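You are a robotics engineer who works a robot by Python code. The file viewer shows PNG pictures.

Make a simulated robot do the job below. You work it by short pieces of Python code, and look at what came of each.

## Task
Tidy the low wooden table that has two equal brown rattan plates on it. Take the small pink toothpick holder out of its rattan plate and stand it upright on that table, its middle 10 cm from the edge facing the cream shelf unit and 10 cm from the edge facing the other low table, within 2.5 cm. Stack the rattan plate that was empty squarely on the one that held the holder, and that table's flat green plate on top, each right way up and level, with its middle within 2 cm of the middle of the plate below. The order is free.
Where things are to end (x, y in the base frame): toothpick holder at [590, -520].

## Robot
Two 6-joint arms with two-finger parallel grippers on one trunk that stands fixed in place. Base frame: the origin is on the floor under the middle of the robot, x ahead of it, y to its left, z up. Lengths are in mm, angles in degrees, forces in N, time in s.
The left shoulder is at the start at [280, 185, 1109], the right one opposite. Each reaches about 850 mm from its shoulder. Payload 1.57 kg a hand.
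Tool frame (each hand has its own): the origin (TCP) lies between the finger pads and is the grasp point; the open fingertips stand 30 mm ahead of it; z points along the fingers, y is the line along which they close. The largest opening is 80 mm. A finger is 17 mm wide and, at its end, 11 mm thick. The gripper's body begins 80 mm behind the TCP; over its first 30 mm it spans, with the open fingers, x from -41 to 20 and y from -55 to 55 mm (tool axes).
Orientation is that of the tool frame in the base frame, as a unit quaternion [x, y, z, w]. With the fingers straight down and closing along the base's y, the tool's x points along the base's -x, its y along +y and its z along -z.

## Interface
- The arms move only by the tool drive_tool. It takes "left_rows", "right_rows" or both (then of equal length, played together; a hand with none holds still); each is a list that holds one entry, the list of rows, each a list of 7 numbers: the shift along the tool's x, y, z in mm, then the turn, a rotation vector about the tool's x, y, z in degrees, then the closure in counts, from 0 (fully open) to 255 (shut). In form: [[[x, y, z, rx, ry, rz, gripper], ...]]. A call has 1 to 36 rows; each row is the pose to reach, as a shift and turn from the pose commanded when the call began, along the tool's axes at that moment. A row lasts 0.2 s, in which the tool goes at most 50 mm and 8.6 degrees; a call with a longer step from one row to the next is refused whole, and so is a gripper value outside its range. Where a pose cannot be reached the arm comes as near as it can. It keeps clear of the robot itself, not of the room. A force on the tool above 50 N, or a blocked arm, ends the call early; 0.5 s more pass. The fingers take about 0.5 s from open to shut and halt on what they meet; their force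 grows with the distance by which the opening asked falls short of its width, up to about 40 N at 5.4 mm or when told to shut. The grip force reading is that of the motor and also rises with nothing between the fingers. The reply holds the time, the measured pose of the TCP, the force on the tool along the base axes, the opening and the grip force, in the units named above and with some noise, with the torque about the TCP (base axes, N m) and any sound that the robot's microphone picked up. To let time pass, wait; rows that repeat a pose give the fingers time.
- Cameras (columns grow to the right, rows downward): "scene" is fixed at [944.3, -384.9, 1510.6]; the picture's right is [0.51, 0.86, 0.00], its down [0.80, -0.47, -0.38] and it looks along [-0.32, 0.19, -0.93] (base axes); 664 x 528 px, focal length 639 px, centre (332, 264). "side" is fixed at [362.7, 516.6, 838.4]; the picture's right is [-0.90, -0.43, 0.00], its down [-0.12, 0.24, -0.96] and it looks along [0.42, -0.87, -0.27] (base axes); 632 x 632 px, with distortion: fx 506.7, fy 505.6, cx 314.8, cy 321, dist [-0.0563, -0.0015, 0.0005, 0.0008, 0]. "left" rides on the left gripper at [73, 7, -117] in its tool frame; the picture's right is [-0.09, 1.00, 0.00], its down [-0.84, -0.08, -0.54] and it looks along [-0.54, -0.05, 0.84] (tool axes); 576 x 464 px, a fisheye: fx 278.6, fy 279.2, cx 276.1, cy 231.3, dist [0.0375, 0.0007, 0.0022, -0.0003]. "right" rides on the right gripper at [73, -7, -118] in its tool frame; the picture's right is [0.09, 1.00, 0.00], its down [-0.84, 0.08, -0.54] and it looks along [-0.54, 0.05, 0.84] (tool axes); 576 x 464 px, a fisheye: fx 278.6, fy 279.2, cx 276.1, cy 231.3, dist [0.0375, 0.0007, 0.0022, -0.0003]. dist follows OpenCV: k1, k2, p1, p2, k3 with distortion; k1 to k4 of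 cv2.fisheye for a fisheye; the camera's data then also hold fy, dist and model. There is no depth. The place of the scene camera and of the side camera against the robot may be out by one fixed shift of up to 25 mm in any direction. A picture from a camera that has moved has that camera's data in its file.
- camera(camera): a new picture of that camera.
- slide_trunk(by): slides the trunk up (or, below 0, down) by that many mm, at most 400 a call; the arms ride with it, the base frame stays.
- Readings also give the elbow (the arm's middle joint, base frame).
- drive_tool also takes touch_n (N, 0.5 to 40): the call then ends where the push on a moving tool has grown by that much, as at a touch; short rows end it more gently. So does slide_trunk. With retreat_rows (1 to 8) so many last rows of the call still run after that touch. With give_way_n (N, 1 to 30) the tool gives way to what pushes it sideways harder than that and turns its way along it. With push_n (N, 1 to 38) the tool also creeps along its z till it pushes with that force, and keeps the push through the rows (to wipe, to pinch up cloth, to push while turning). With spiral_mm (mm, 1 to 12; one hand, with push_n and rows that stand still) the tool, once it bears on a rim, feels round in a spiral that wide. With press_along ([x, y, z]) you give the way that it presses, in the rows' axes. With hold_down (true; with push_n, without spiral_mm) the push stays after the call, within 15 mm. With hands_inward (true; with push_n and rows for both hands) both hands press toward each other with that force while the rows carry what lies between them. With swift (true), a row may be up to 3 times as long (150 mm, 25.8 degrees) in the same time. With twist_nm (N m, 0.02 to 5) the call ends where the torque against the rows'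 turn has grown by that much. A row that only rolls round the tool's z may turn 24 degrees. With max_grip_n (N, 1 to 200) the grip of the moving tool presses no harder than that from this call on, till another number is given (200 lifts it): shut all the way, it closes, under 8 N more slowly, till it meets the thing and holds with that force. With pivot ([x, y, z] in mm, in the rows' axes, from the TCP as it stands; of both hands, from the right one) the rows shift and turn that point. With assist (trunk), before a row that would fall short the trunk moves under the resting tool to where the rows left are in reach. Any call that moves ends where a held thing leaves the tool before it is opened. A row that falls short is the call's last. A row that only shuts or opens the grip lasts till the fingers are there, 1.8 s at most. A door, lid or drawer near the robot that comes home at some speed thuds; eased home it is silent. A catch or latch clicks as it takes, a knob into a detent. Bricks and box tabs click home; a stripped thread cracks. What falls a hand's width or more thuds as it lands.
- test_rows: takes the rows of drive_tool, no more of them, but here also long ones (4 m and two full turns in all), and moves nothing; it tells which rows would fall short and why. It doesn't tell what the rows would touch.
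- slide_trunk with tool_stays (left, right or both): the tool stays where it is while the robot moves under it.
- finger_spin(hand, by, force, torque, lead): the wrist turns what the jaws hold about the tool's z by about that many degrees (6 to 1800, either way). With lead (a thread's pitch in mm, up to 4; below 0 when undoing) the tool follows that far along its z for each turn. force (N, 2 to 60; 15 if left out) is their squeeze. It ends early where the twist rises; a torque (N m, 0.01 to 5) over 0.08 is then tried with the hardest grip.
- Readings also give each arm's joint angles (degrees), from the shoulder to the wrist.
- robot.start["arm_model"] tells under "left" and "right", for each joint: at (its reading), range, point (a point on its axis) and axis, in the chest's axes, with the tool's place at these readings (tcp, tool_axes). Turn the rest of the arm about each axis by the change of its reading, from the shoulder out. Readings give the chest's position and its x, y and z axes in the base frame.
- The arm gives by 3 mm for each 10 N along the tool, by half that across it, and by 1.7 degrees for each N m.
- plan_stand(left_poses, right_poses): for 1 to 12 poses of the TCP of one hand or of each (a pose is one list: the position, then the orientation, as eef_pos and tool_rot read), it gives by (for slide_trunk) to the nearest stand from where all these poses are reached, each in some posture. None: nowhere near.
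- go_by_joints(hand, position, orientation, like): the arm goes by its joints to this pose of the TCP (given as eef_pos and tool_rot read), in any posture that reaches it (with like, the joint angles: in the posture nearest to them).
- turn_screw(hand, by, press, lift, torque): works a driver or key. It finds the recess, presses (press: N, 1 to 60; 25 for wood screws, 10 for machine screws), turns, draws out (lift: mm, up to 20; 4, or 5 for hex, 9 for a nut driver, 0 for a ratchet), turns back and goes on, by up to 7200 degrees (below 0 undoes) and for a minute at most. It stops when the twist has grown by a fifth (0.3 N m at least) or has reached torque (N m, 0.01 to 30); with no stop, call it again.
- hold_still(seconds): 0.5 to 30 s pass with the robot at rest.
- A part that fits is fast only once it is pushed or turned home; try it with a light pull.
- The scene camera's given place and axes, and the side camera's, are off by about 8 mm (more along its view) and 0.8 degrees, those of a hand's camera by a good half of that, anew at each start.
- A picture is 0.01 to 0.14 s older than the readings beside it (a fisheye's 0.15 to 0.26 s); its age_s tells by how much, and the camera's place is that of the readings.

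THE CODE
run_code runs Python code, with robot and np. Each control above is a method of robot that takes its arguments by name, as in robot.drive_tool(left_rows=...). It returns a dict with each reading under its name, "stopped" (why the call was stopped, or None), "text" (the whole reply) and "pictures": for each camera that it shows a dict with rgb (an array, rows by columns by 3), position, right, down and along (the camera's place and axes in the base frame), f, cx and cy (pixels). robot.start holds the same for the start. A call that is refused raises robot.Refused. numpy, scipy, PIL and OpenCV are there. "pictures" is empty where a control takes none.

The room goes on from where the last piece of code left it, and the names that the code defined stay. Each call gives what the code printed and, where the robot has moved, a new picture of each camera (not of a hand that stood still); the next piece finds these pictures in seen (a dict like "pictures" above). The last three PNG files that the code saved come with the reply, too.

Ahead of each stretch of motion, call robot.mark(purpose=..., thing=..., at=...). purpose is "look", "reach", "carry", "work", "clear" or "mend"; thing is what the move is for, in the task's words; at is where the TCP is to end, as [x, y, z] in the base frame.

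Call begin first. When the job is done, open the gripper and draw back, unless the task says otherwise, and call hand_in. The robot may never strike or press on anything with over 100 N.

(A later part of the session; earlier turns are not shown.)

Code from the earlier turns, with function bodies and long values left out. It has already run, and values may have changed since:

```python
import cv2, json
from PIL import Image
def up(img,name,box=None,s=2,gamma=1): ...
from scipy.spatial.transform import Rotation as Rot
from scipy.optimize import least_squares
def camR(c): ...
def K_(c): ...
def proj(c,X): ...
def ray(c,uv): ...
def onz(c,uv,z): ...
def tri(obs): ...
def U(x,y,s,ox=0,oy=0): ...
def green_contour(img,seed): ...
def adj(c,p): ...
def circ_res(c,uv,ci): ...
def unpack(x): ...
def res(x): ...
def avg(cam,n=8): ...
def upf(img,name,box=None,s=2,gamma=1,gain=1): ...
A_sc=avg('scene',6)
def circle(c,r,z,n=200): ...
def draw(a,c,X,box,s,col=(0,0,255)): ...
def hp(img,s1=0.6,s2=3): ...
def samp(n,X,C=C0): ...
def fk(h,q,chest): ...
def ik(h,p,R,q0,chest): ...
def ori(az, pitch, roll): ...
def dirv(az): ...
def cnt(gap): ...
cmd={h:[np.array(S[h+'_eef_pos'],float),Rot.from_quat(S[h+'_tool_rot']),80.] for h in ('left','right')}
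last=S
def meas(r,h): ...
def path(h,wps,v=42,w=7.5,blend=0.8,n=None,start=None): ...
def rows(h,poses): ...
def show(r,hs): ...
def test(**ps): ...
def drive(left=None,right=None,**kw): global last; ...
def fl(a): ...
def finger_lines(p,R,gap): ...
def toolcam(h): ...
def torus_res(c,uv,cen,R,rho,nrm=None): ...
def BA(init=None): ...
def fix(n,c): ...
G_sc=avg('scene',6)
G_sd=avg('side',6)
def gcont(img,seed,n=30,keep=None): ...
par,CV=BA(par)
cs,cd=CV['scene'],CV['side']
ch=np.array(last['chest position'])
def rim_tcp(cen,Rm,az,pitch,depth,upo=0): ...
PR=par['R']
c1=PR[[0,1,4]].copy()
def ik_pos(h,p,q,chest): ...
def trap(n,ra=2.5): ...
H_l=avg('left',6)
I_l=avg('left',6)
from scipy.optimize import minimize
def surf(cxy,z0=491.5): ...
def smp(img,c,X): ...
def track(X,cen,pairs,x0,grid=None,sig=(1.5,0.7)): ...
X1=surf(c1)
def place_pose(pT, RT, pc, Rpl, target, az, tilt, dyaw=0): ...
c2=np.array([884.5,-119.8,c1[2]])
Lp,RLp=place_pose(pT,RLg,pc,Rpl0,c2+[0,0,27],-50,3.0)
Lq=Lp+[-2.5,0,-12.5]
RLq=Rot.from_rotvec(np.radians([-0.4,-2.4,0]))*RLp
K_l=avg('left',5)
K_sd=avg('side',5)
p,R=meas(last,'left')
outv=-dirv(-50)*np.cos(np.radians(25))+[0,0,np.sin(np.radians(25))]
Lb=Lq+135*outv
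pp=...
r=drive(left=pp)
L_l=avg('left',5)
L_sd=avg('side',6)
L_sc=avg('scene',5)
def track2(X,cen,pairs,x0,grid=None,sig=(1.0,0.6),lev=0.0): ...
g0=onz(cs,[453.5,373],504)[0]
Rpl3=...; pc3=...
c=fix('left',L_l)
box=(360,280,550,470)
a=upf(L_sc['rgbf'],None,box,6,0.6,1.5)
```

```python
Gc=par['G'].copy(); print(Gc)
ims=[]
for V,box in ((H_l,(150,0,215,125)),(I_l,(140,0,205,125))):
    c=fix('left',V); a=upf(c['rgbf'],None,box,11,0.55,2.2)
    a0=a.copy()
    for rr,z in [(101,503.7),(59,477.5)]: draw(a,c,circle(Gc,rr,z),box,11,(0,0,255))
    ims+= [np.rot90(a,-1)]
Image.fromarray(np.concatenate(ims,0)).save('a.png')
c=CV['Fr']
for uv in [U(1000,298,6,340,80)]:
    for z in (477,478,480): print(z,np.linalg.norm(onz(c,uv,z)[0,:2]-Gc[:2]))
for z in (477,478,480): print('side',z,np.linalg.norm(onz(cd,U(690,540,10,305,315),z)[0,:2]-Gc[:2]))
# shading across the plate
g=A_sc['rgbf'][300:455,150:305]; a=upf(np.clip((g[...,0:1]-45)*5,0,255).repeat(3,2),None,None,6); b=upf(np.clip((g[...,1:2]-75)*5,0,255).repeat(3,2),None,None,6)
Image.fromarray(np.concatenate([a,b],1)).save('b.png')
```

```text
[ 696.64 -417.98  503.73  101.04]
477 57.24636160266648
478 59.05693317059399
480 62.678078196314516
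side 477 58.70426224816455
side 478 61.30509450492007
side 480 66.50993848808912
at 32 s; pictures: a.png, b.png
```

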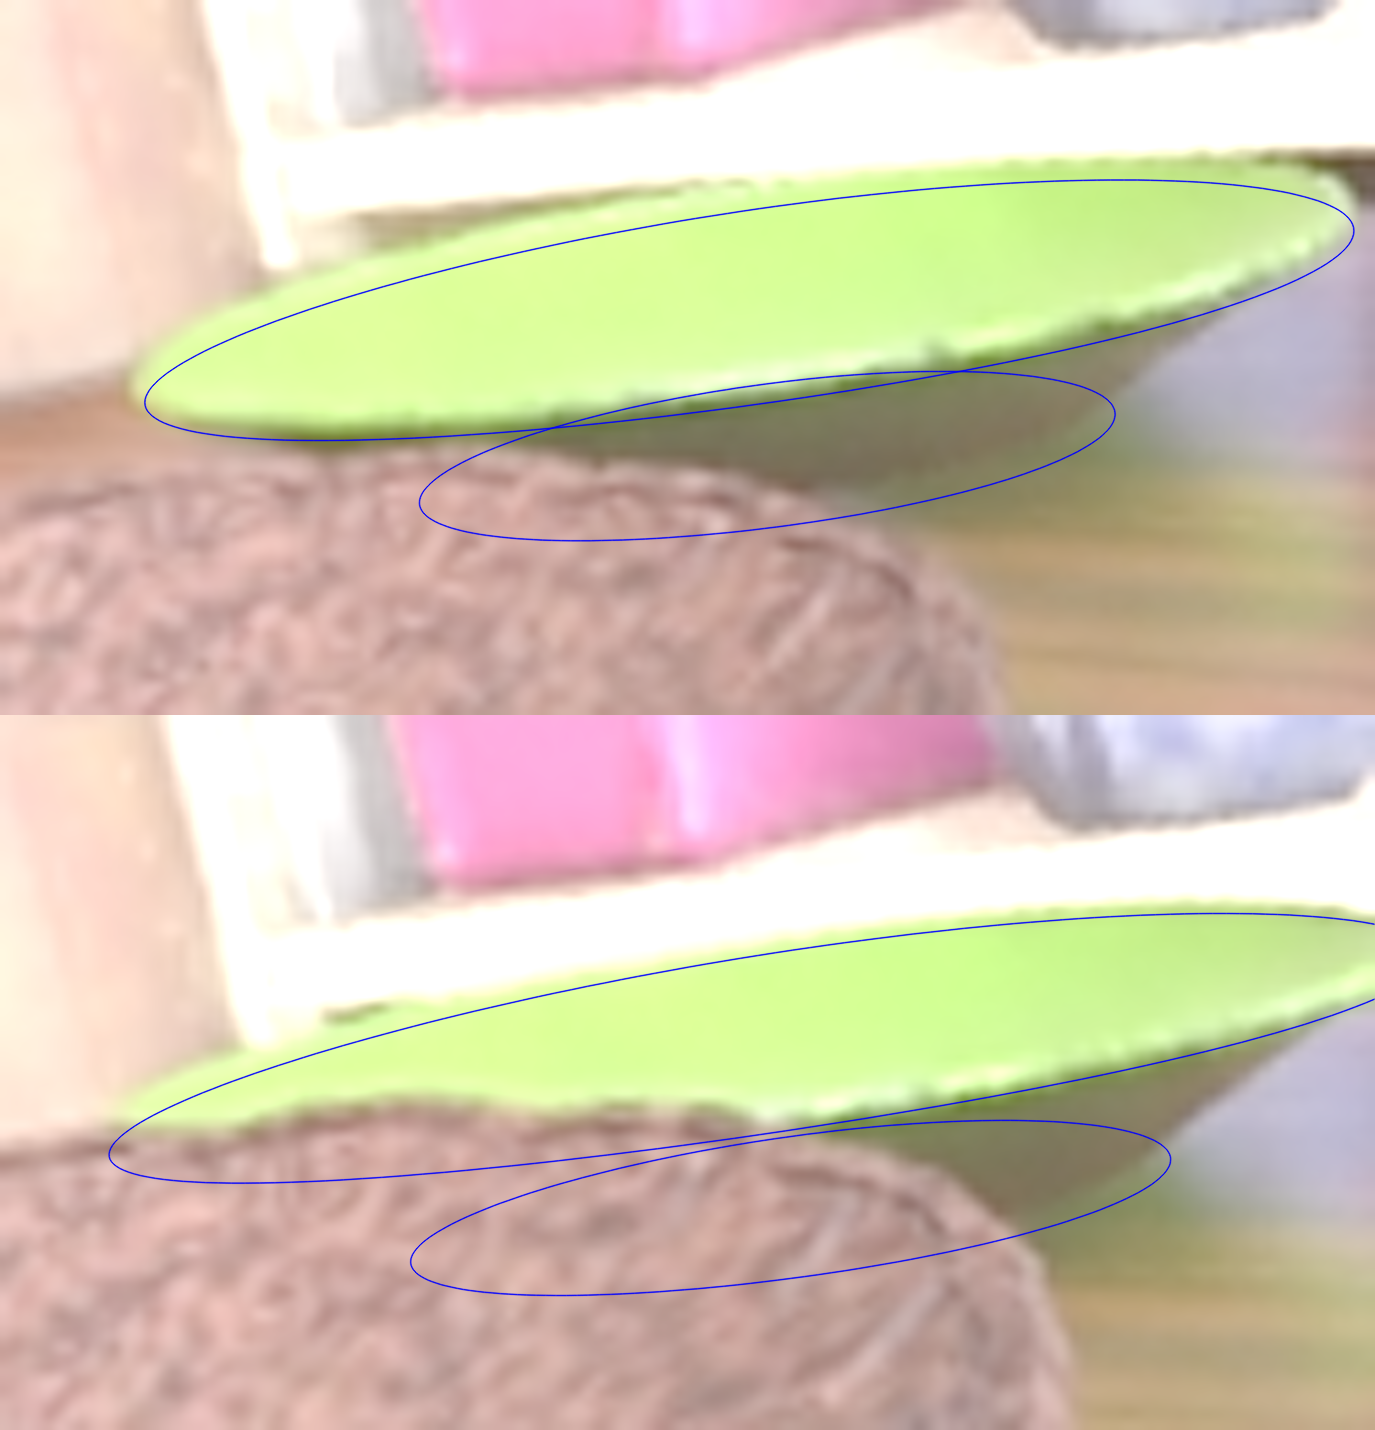

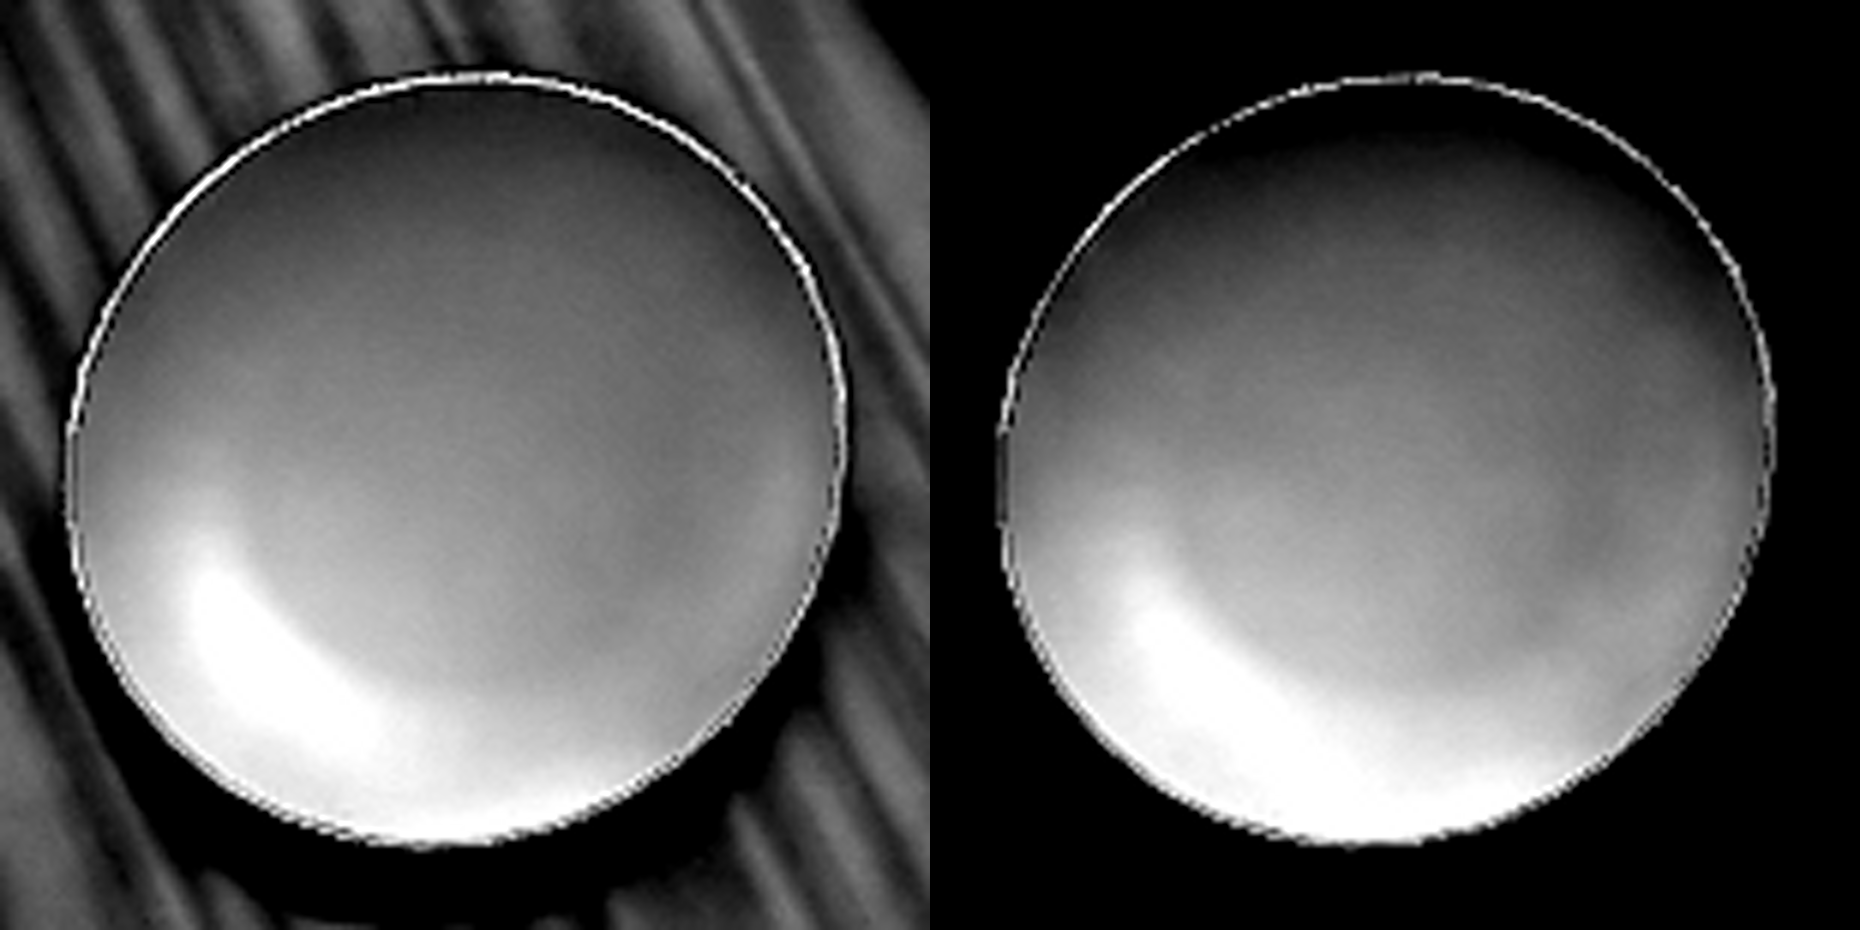

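```python
Rg,RRg=rim_tcp(Gc[:3],Gc[3],-20,26,19,1.5); Rpre=Rg-38*RRg.apply([0,0,1]); print(Rg,Rpre)
cmd['right'][1]=Rot.from_rotvec(np.radians([0.0,0,0]))*cmd['right'][1]
pp=path('right',[(Rpre,RRg,16)])+[[Rpre+0.3*RRg.apply([0,0,1]),RRg,16]]
q=np.array(last['right_joint angles'])
for p,R,g in pp:
    q,e=ik('right',p,R,q,ch); F=np.concatenate(finger_lines(p,R,g))
    print(p,np.round(q),'tipz',F[:,2].min().round(),'r green',np.linalg.norm(F[:,:2]-Gc[:2],axis=1).min().round(),'r holder',np.linalg.norm(F[:,:2]-[592,-518],axis=1).min().round(),'cam',(p+R.apply([90,0,-120])).round())
t=robot.test_rows(right_rows=rows('right',pp))['text']; print(t)
if 'every row' in t:
    robot.mark(purpose='reach',thing='flat green plate',at=fl(Rg))
    r=drive(right=pp)
    M_r=avg('right',6); M_sd=avg('side',6); M_sc=avg('scene',4)
    c=fix('right',M_r); box=(150,0,400,330); a=upf(c['rgbf'],None,box,4.5,0.6,1.5)
    draw(a,c,circle(Gc,Gc[3],Gc[2]),box,4.5,(255,0,255)); draw(a,c,circle(Gc,59,477),box,4.5)
    for L in finger_lines(Rg,RRg,16): draw(a,c,L,box,4.5,(255,255,0))
    for L in finger_lines(*meas(r,'right'),16): draw(a,c,L,box,4.5,(0,255,255))
    Image.fromarray(np.rot90(a,-1)).save('a.png')
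    box=(360,300,500,390); a=upf(M_sd['rgbf'],None,box,10,0.7,1.1)
    for L in finger_lines(Rg,RRg,16): draw(a,cd,L,box,10,(255,255,0))
    for L in finger_lines(*meas(r,'right'),16): draw(a,cd,L,box,10,(0,255,255))
    draw(a,cd,circle(Gc,Gc[3],Gc[2]),box,10,(255,0,255))
    Image.fromarray(a).save('b.png')
```

```text
[ 593.03 -380.27  509.9 ] [ 560.93 -368.59  526.56]
[ 544.56 -452.37  601.11] [ 38.  75.   0. 134.  12. -73.   7.] tipz 573.0 r green 111.0 r holder 60.0 cam [ 457. -332.  621.]
[ 545.15 -449.32  598.4 ] [ 38.  76.   0. 134.  12. -76.   4.] tipz 569.0 r green 110.0 r holder 59.0 cam [ 452. -333.  615.]
[ 546.13 -444.32  593.94] [ 37.  79.   0. 133.  13. -80.  -2.] tipz 563.0 r green 109.0 r holder 58.0 cam [ 444. -335.  606.]
[ 547.23 -438.72  588.96] [ 36.  82.   0. 132.  12. -85.  -8.] tipz 556.0 r green 109.0 r holder 58.0 cam [ 436. -338.  596.]
[ 548.3  -433.21  584.06] [ 36.  85.   0. 131.  12. -89. -14.] tipz 550.0 r green 109.0 r holder 57.0 cam [ 428. -343.  588.]
[ 549.4  -427.61  579.08] [ 36.  88.   0. 130.  10. -93. -21.] tipz 543.0 r green 110.0 r holder 58.0 cam [ 422. -349.  581.]
[ 550.47 -422.1   574.17] [ 36.  90.   0. 129.   9. -96. -28.] tipz 537.0 r green 111.0 r holder 61.0 cam [ 416. -356.  576.]
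[ 551.57 -416.5   569.19] [  37.   93.    0.  128.    6. -100.  -35.] tipz 532.0 r green 112.0 r holder 67.0 cam [ 412. -363.  571.]
[ 552.65 -410.99  564.29] [  38.   95.    0.  127.    3. -102.  -43.] tipz 527.0 r green 113.0 r holder 73.0 cam [ 408. -370.  568.]
[ 553.74 -405.39  559.31] [  39.   97.    0.  125.   -0. -104.  -52.] tipz 522.0 r green 115.0 r holder 78.0 cam [ 406. -378.  566.]
[ 554.82 -399.88  554.4 ] [  41.   99.    0.  124.   -4. -105.  -61.] tipz 517.0 r green 114.0 r holder 84.0 cam [ 406. -385.  566.]
[ 555.91 -394.28  549.42] [  43.  100.    0.  123.   -9. -106.  -70.] tipz 513.0 r green 111.0 r holder 90.0 cam [ 407. -393.  566.]
[ 557.01 -388.69  544.44] [  45.  101.    0.  122.  -13. -106.  -79.] tipz 509.0 r green 108.0 r holder 98.0 cam [ 409. -400.  567.]
[ 558.08 -383.18  539.54] [  47.  102.    0.  120.  -18. -105.  -88.] tipz 505.0 r green 106.0 r holder 106.0 cam [ 413. -405.  570.]
[ 559.18 -377.58  534.56] [  49.  103.    0.  119.  -22. -104.  -97.] tipz 502.0 r green 106.0 r holder 115.0 cam [ 418. -411.  573.]
[ 560.14 -372.66  530.18] [  50.  103.    0.  118.  -26. -102. -105.] tipz 499.0 r green 108.0 r holder 123.0 cam [ 423. -414.  576.]
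[ 560.74 -369.61  527.46] [  51.  103.    0.  118.  -28. -101. -109.] tipz 497.0 r green 109.0 r holder 128.0 cam [ 427. -416.  578.]
[ 560.93 -368.59  526.56] [  52.  103.    0.  118.  -29. -100. -110.] tipz 496.0 r green 109.0 r holder 129.0 cam [ 429. -416.  579.]
[ 561.19 -368.68  526.43] [  51.  103.    0.  118.  -28. -100. -110.] tipz 496.0 r green 109.0 r holder 129.0 cam [ 429. -416.  579.]
every row is in reach
stopped: None t 35.9 {}
right ('eef_pos', [561.9, -369.6, 525.8]) ('force', [0.3, 0.2, 0.4]) ('moment', [-0.01, -0.01, 0.01]) ('finger_gap', 16.3) ('grip_force', 0.0) ('joint angles', [51.4, 103.3, 0.0, 117.6, -28.5, -99.6, -110.2]) cmd [ 561.19 -368.68  526.43] dR [0.22 0.07 0.15]
at 36 s; pictures: scene, right, side, a.png, b.png
```

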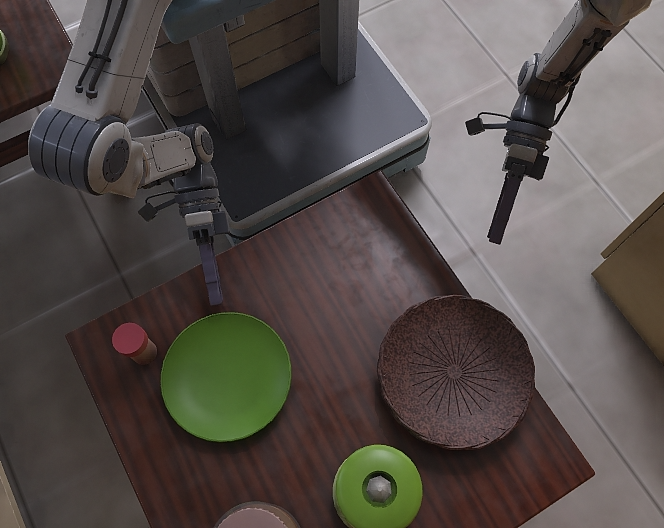

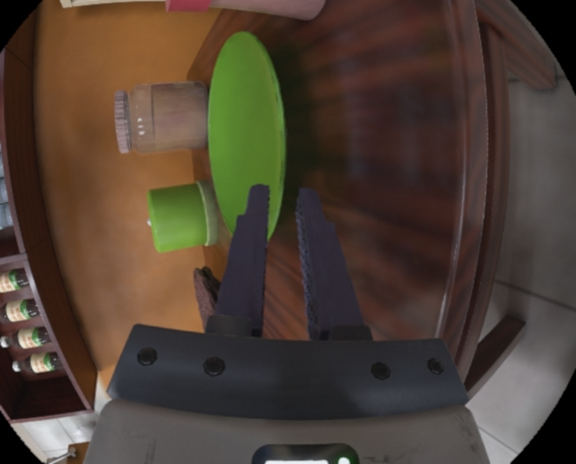

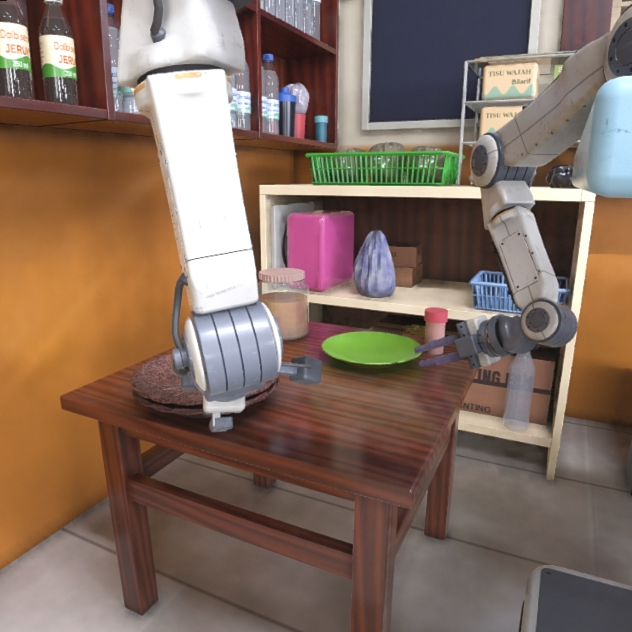

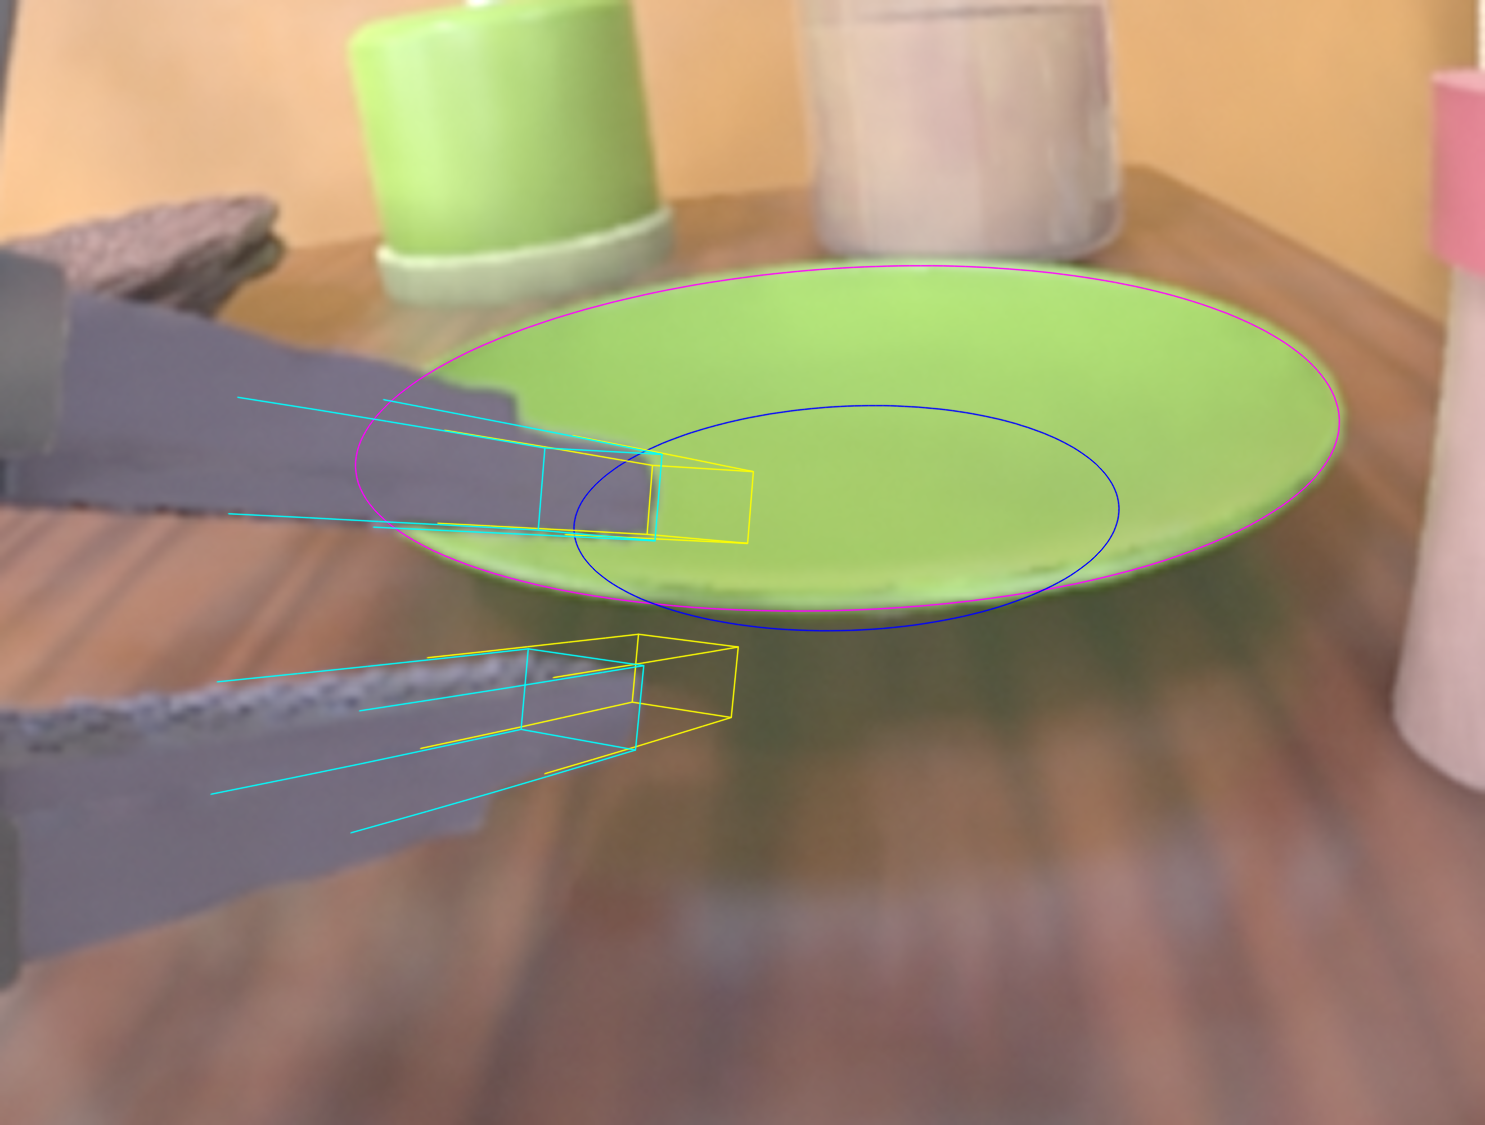

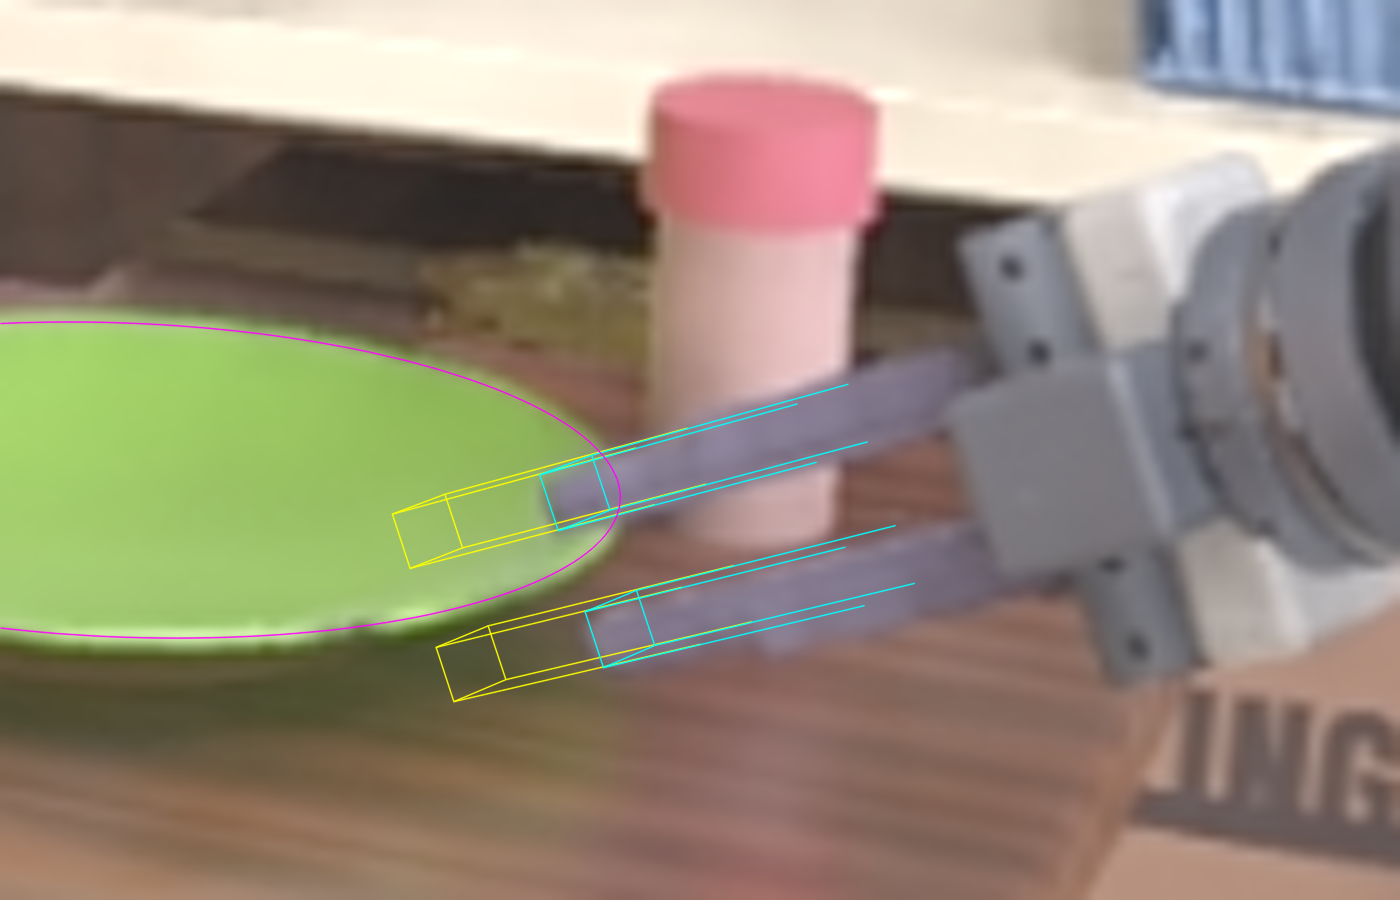

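```python
Rg2=Rg+[-0.5,0.5,1.0]
robot.mark(purpose='reach',thing='flat green plate',at=fl(Rg2))
pp=path('right',[(Rg2,RRg,16)],v=12)
r=drive(right=pp,touch_n=4)
if not r['stopped']:
    r=drive(right=[[Rg2,RRg,0]],max_grip_n=200)
N_r=avg('right',6); N_sd=avg('side',6); N_sc=avg('scene',4)
c=fix('right',N_r); box=(150,0,400,330); a=upf(c['rgbf'],None,box,4.5,0.6,1.5)
draw(a,c,circle(Gc,Gc[3],Gc[2]),box,4.5,(255,0,255)); draw(a,c,circle(Gc,59,477),box,4.5)
Image.fromarray(np.rot90(a,-1)).save('a.png')
box=(310,300,480,390); a=upf(N_sd['rgbf'],None,box,9,0.7,1.1)
draw(a,cd,circle(Gc,Gc[3],Gc[2]),box,9,(255,0,255))
Image.fromarray(a).save('b.png')
```

```text
stopped: None t 38.0 {}
right ('eef_pos', [593.5, -380.1, 510.3]) ('force', [-1.1, 0.2, 0.1]) ('moment', [0.0, -0.01, -0.02]) ('finger_gap', 15.9) ('grip_force', 0.0) ('joint angles', [45.6, 103.0, 0.0, 111.5, -23.1, -95.3, -104.1]) cmd [ 592.53 -379.77  510.9 ] dR [0.22 0.07 0.15]
stopped: None t 38.6 {}
right ('eef_pos', [593.7, -380.1, 510.7]) ('force', [0.1, 0.9, 1.2]) ('moment', [-0.1, -0.01, 0.03]) ('finger_gap', 1.8) ('grip_force', 40.5) ('joint angles', [45.6, 103.0, 0.0, 111.4, -23.1, -95.4, -104.2]) cmd [ 592.53 -379.77  510.9 ] dR [0.14 0.02 0.12]
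at 39 s; pictures: scene, right, side, a.png, b.png
```

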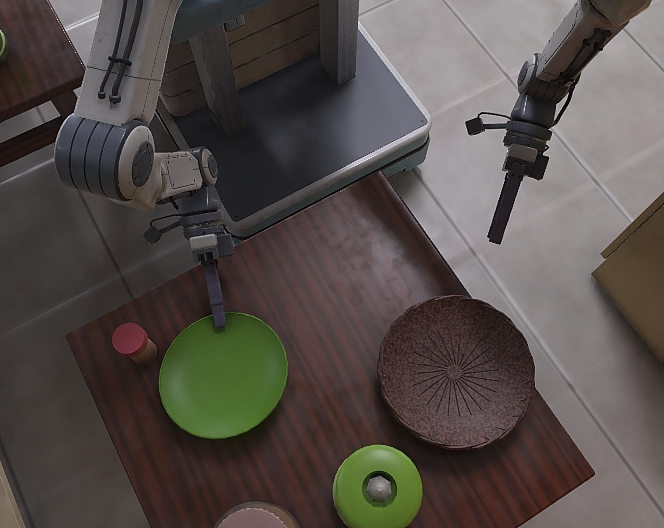

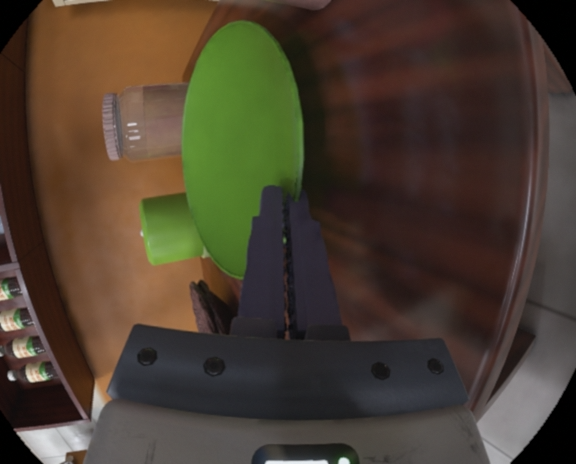

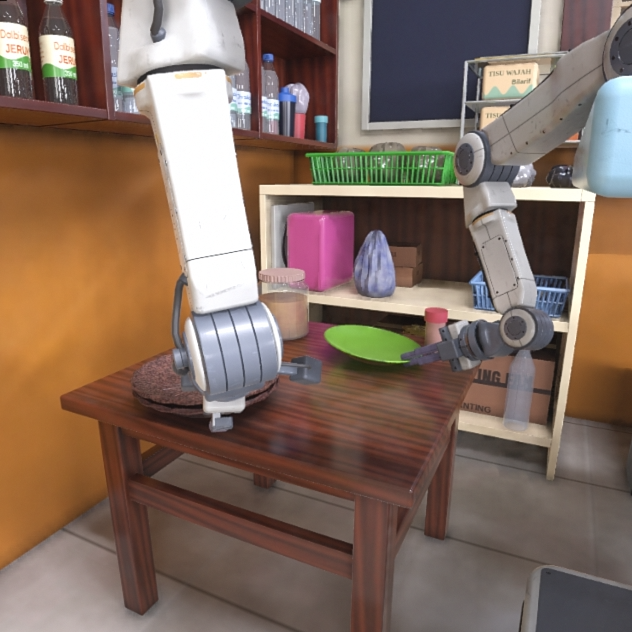

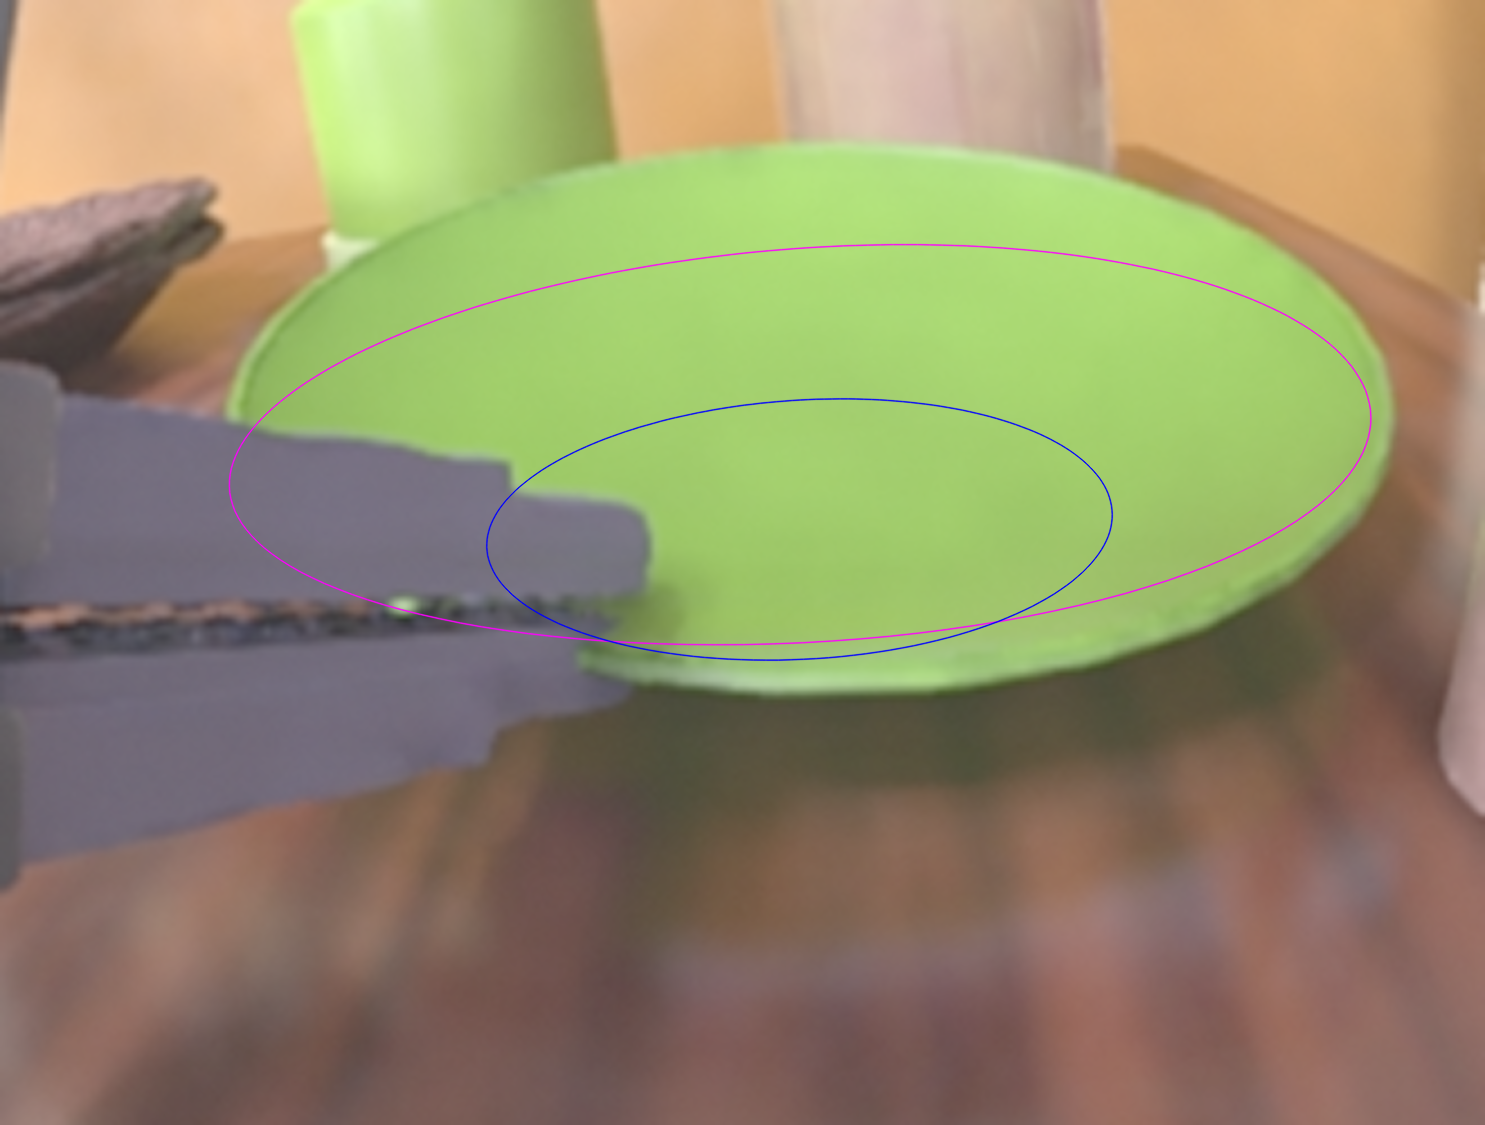

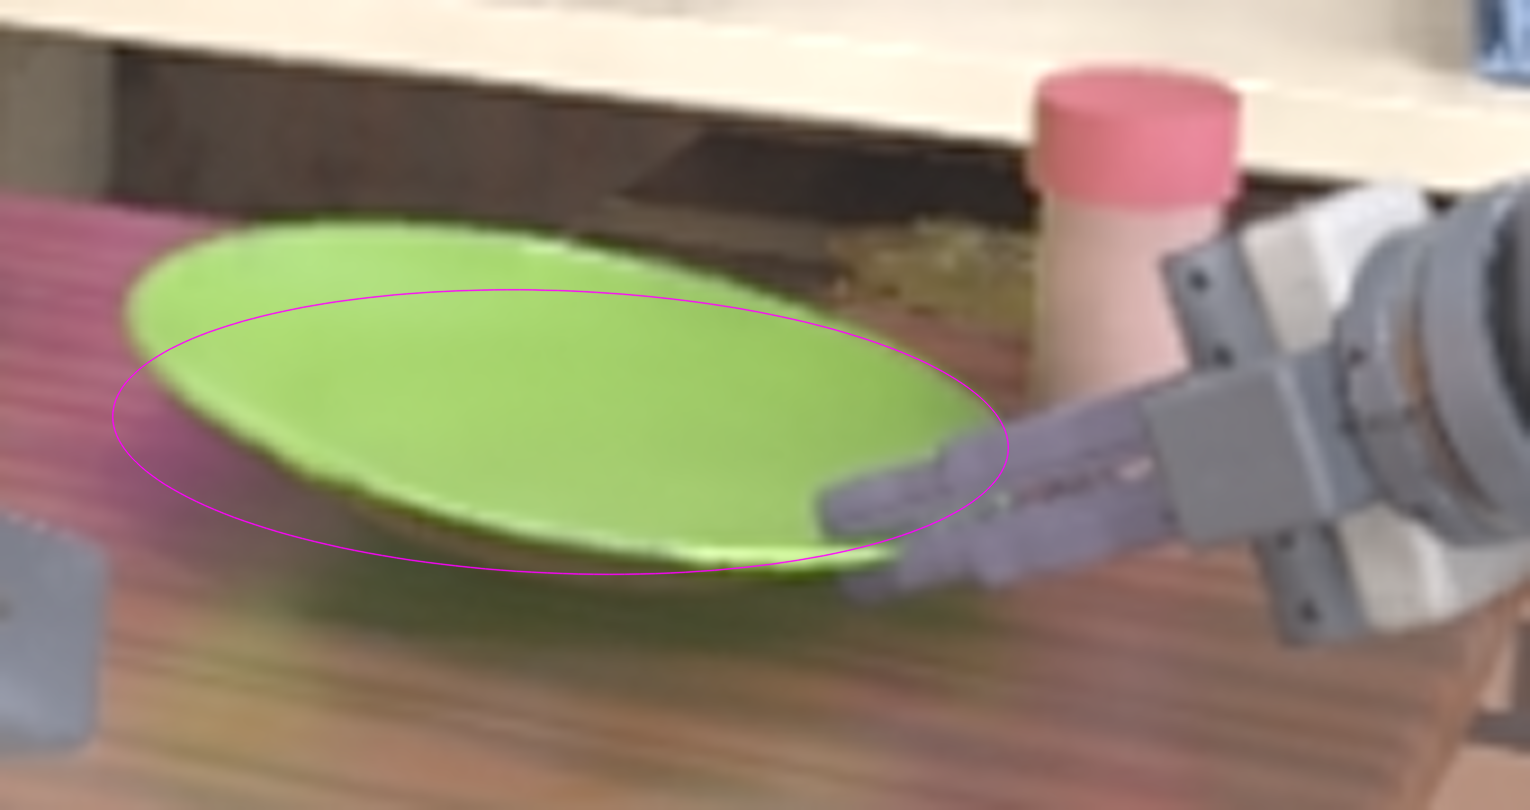

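```python
def gc_free(V,c,seed,n=50,hands=('right',)):
    g=green_contour(V['rgb'],seed); hull=cv2.convexHull(g.astype(np.float32))
    keep=np.array([cv2.pointPolygonTest(hull,(float(x),float(y)),True)<0.5 for x,y in g])
    for h in hands:
        p,R=meas(last,h); w=last[h+'_finger_gap']/2+17
        B=proj(c,p+R.apply([[x,y,z] for x in(-12,12) for y in(-w,w) for z in(33,0,-30,-60)])); hb=cv2.convexHull(B.astype(np.float32))
        keep&=np.array([cv2.pointPolygonTest(hb,(float(x),float(y)),True)<-1 for x,y in g])
    g=g[keep]; return g[np.linspace(0,len(g)-1,n).astype(int)]
def fit_green(obs,x0):
    def f(x):
        Rn=Rot.from_rotvec(np.radians([x[3],x[4],0])).as_matrix(); out=[]
        for c,g in obs:
            e,s=torus_res(c,g,x[:3],Gc[3],1.5,Rn); out.append(e/np.hypot(s*.5,.5))
        return np.concatenate(out)
    o=least_squares(f,x0,loss='cauchy'); print('green',o.x,'rms',np.sqrt(np.mean(o.fun**2)).round(2),'med',np.median(abs(o.fun)).round(2)); return o.x
obs=[]
for V,c in ((N_sc,cs),(N_sd,cd),(N_r,fix('right',N_r))):
    obs.append((c,gc_free(V,c,proj(c,Gc[:3]+[10,0,8])[0])))
x0=np.r_[Gc[:3]+[-3,0,8],-3,-8]
xg=fit_green(obs,x0); fit_green(obs[:2],xg); fit_green(obs[2:],xg); print(N_sc['age_s'],N_sd['age_s'],N_r['age_s'])
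pT,RT=meas(last,'right'); Rgp=Rot.from_rotvec(np.radians([xg[3],xg[4],0]))
print(RT.inv().apply(xg[:3]-pT), RT.inv().apply(xg[:3]+Rgp.apply(-Gc[3]*dirv(-20))-pT), 'tilt',np.r_[xg[3:],0]@dirv(-110),'roll',np.r_[xg[3:],0]@dirv(-20))
print('foot lowest',(xg[:3]+Rgp.apply(circle([0,0],59,-26.5)))[:,2].min())
```

```text
green [ 694.59 -419.74  513.49    1.79   -8.11] rms 20.25 med 0.71
green [ 693.36 -420.63  511.99    2.3    -9.19] rms 0.41 med 0.24
green [ 697.81 -421.19  513.74    2.43   -9.25] rms 33.64 med 0.29
0.045 0.029 0.243
[  2.97 -50.12  96.11] [ 2.31  5.   11.43] tilt 7.004785169754065 roll 4.4534747190253485
foot lowest 478.7469384620579
at 39 s; pictures: none, as the robot has not moved
```

```python
xg=np.array([694.3,-420.8,512.5,2.3,-9.2]); Rgp=Rot.from_rotvec(np.radians([xg[3],xg[4],0]))
pT=(pT+Rg2)/2
stack=pc3.copy(); zrest=Gc[2]+24.5
def gp(target,tilt,dyaw): return (*place_pose(pT,RRg,xg[:3],Rgp,target,-20,tilt,dyaw),0)
W=[gp([692,-412,588],0,2),gp([750,-215,594],0,20),gp([stack[0],stack[1],594],0,30),gp([stack[0],stack[1],zrest+23.3],4,30)]
Wf=gp([stack[0],stack[1],zrest+23],4,30)
pp=path('right',W,v=32,blend=0.7)+[list(Wf)]
cin=RRg.inv().apply(xg[:3]-pT); q=np.array(last['right_joint angles'])
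for p,R,g in pp:
    cc=p+R.apply(cin); q,e=ik('right',p,R,q,ch)
    print(cc.round(),'tissue',(np.linalg.norm(cc[:2]-[961,-305])-165).round(),'holder',(np.linalg.norm(cc[:2]-[592,-518])-127).round(),'stack',np.linalg.norm(cc[:2]-stack[:2]).round(),'left',(np.linalg.norm(cc[:2]-[750,30])-103).round(),q.round())
t=robot.test_rows(right_rows=rows('right',pp))['text']; print(t)
if 'every row' in t:
    robot.mark(purpose='carry',thing='flat green plate',at=fl(Wf[0]+[0,0,-11]))
    r=drive(right=pp)
```

```text
[ 694. -420.  517.] tissue 126.0 holder 14.0 stack 363.0 left 351.0 [  45.  102.    0.  113.  -23.  -96. -105.]
[ 694. -418.  531.] tissue 126.0 holder 15.0 stack 361.0 left 349.0 [  45.   99.    0.  118.  -22.  -95. -106.]
[ 693. -415.  554.] tissue 125.0 holder 17.0 stack 359.0 left 346.0 [  44.   93.    0.  124.  -20.  -94. -107.]
[ 694. -407.  577.] tissue 120.0 holder 24.0 stack 351.0 left 337.0 [  41.   87.    0.  131.  -18.  -93. -108.]
[ 701. -383.  587.] tissue 106.0 holder 47.0 stack 327.0 left 313.0 [  37.   85.    0.  134.  -15.  -94. -108.]
[ 712. -348.  590.] tissue 88.0 holder 81.0 stack 292.0 left 277.0 [  31.   85.    0.  135.  -13.  -95. -106.]
[ 723. -311.  591.] tissue 73.0 holder 118.0 stack 256.0 left 239.0 [  23.   85.    0.  136.  -10.  -96. -104.]
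[ 734. -275.  592.] tissue 64.0 holder 155.0 stack 220.0 left 202.0 [  16.   85.    0.  136.   -6.  -97. -101.]
[ 745. -239.  593.] tissue 61.0 holder 192.0 stack 186.0 left 166.0 [  9.  84.   0. 136.  -3. -96. -99.]
[ 762. -208.  594.] tissue 56.0 holder 227.0 stack 152.0 left 135.0 [  4.  82.   0. 134.  -1. -92. -97.]
[ 786. -184.  594.] tissue 48.0 holder 259.0 stack 119.0 left 114.0 [ -0.  80.   0. 131.   1. -87. -96.]
[ 812. -162.  594.] tissue 42.0 holder 292.0 stack 84.0 left 98.0 [ -3.  78.   0. 127.   1. -82. -96.]
[ 838. -139.  594.] tissue 42.0 holder 325.0 stack 50.0 left 88.0 [ -5.  77.   0. 123.   1. -76. -96.]
[ 861. -119.  590.] tissue 46.0 holder 354.0 stack 19.0 left 83.0 [ -7.  77.   0. 118.   1. -70. -96.]
[ 872. -109.  574.] tissue 50.0 holder 369.0 stack 4.0 left 82.0 [ -8.  78.   0. 114.   1. -66. -96.]
[ 875. -107.  557.] tissue 51.0 holder 372.0 stack 1.0 left 82.0 [ -8.  79.   0. 111.   1. -63. -96.]
[ 875. -106.  552.] tissue 51.0 holder 373.0 stack 0.0 left 82.0 [ -8.  80.   0. 110.   1. -62. -96.]
[ 875. -106.  551.] tissue 51.0 holder 373.0 stack 0.0 left 82.0 [ -8.  80.   0. 110.   1. -62. -96.]
every row is in reach
stopped: None t 42.6 {}
right ('eef_pos', [768.8, -119.7, 571.9]) ('force', [-0.6, 0.4, -0.8]) ('moment', [-0.03, 0.09, 0.0]) ('finger_gap', 1.8) ('grip_force', 40.4) ('joint angles', [-7.8, 79.8, 0.0, 109.8, 0.7, -62.1, -96.1]) cmd [ 769.15 -120.52  571.61] dR [ 0.27 -0.21  0.22]
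at 43 s; pictures: scene, right, side
```

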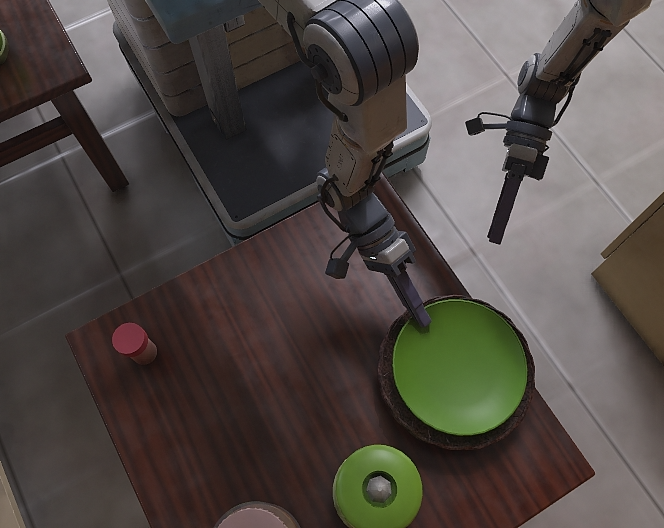

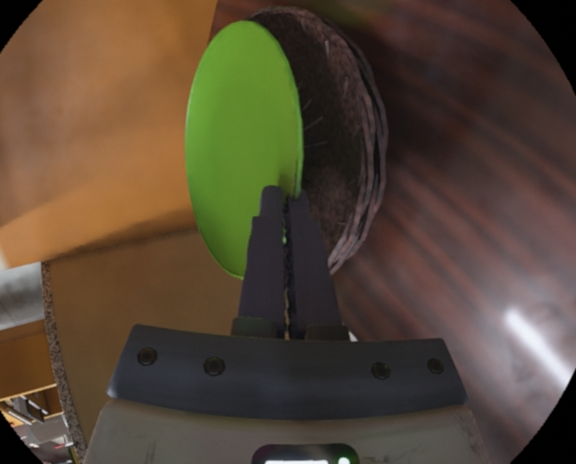

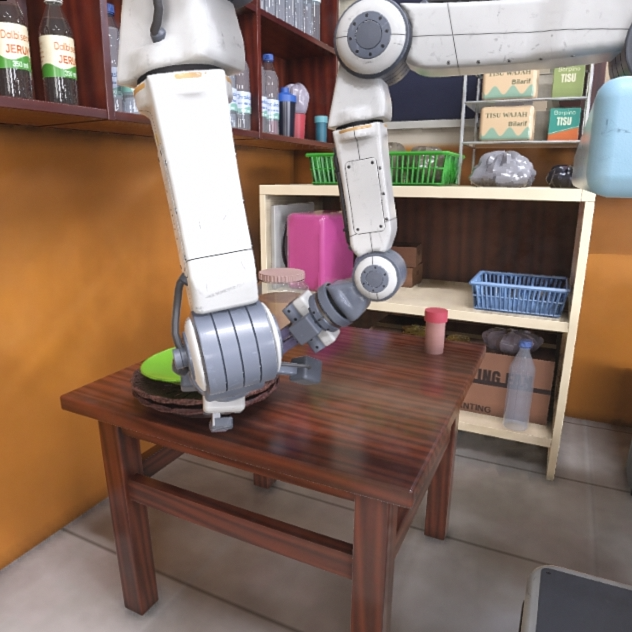

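```python
O_r=avg('right',5); O_l=avg('left',6); O_sc=avg('scene',4)
def green_obs(L,cen,hands=('right',)):
    return [(c,gc_free(V,c,proj(c,cen)[0],hands=hands)) for V,c in L]
cen=np.r_[stack[:2],zrest+22]
obs=green_obs(((O_sc,cs),(O_l,fix('left',O_l)),(O_r,fix('right',O_r))),cen+[10,0,0])
xh=fit_green(obs,np.r_[cen,0,4]); fit_green(obs[:2],xh); fit_green(obs[::2],xh)
def room(p,R,gap):
    out=[]
    for z,th in ((30,11),(20,11),(10,11),(0,15),(-10,15)):
        Q=p+R.apply([[x,gap/2+th,z] for x in(-8.5,8.5)]); rr=np.linalg.norm(Q[:,:2]-stack[:2],axis=1)
        out.append((z,round(float(rr.mean())),round(float((Q[:,2]-(532.5-.55*np.maximum(-3,114.3-rr))).min()),1)))
    return out
print(room(*meas(last,'right'),1.8))
c=fix('left',O_l); box=(140,0,340,260); a=upf(c['rgbf'],None,box,6,0.6,1.6)
draw(a,c,circle(stack,PR[5],stack[2]),box,6,(0,255,255)); draw(a,c,xh[:3]+Rot.from_rotvec(np.radians([*xh[3:],0])).apply(circle([0,0],Gc[3],0)),box,6,(255,0,255))
Image.fromarray(np.rot90(a,-1)).save('a.png')
c=fix('right',O_r); box=(160,0,420,310); a=upf(c['rgbf'],None,box,4.5,0.6,1.5)
draw(a,c,circle(stack,PR[5],stack[2]),box,4.5,(0,255,255)); draw(a,c,xh[:3]+Rot.from_rotvec(np.radians([*xh[3:],0])).apply(circle([0,0],Gc[3],0)),box,4.5,(255,0,255))
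Image.fromarray(np.rot90(a,-1)).save('b.png')
```

```text
green [ 875.62 -106.66  551.29   -1.2     5.25] rms 18.31 med 0.43
green [ 875.37 -107.37  553.02   -1.36    4.06] rms 21.57 med 0.29
green [ 875.64 -106.48  550.97   -1.48    5.16] rms 0.55 med 0.33
[(30, 91, 23.5), (20, 99, 25.2), (10, 107, 26.9), (0, 117, 24.5), (-10, 125, 30.5)]
at 43 s; pictures: a.png, b.png
```

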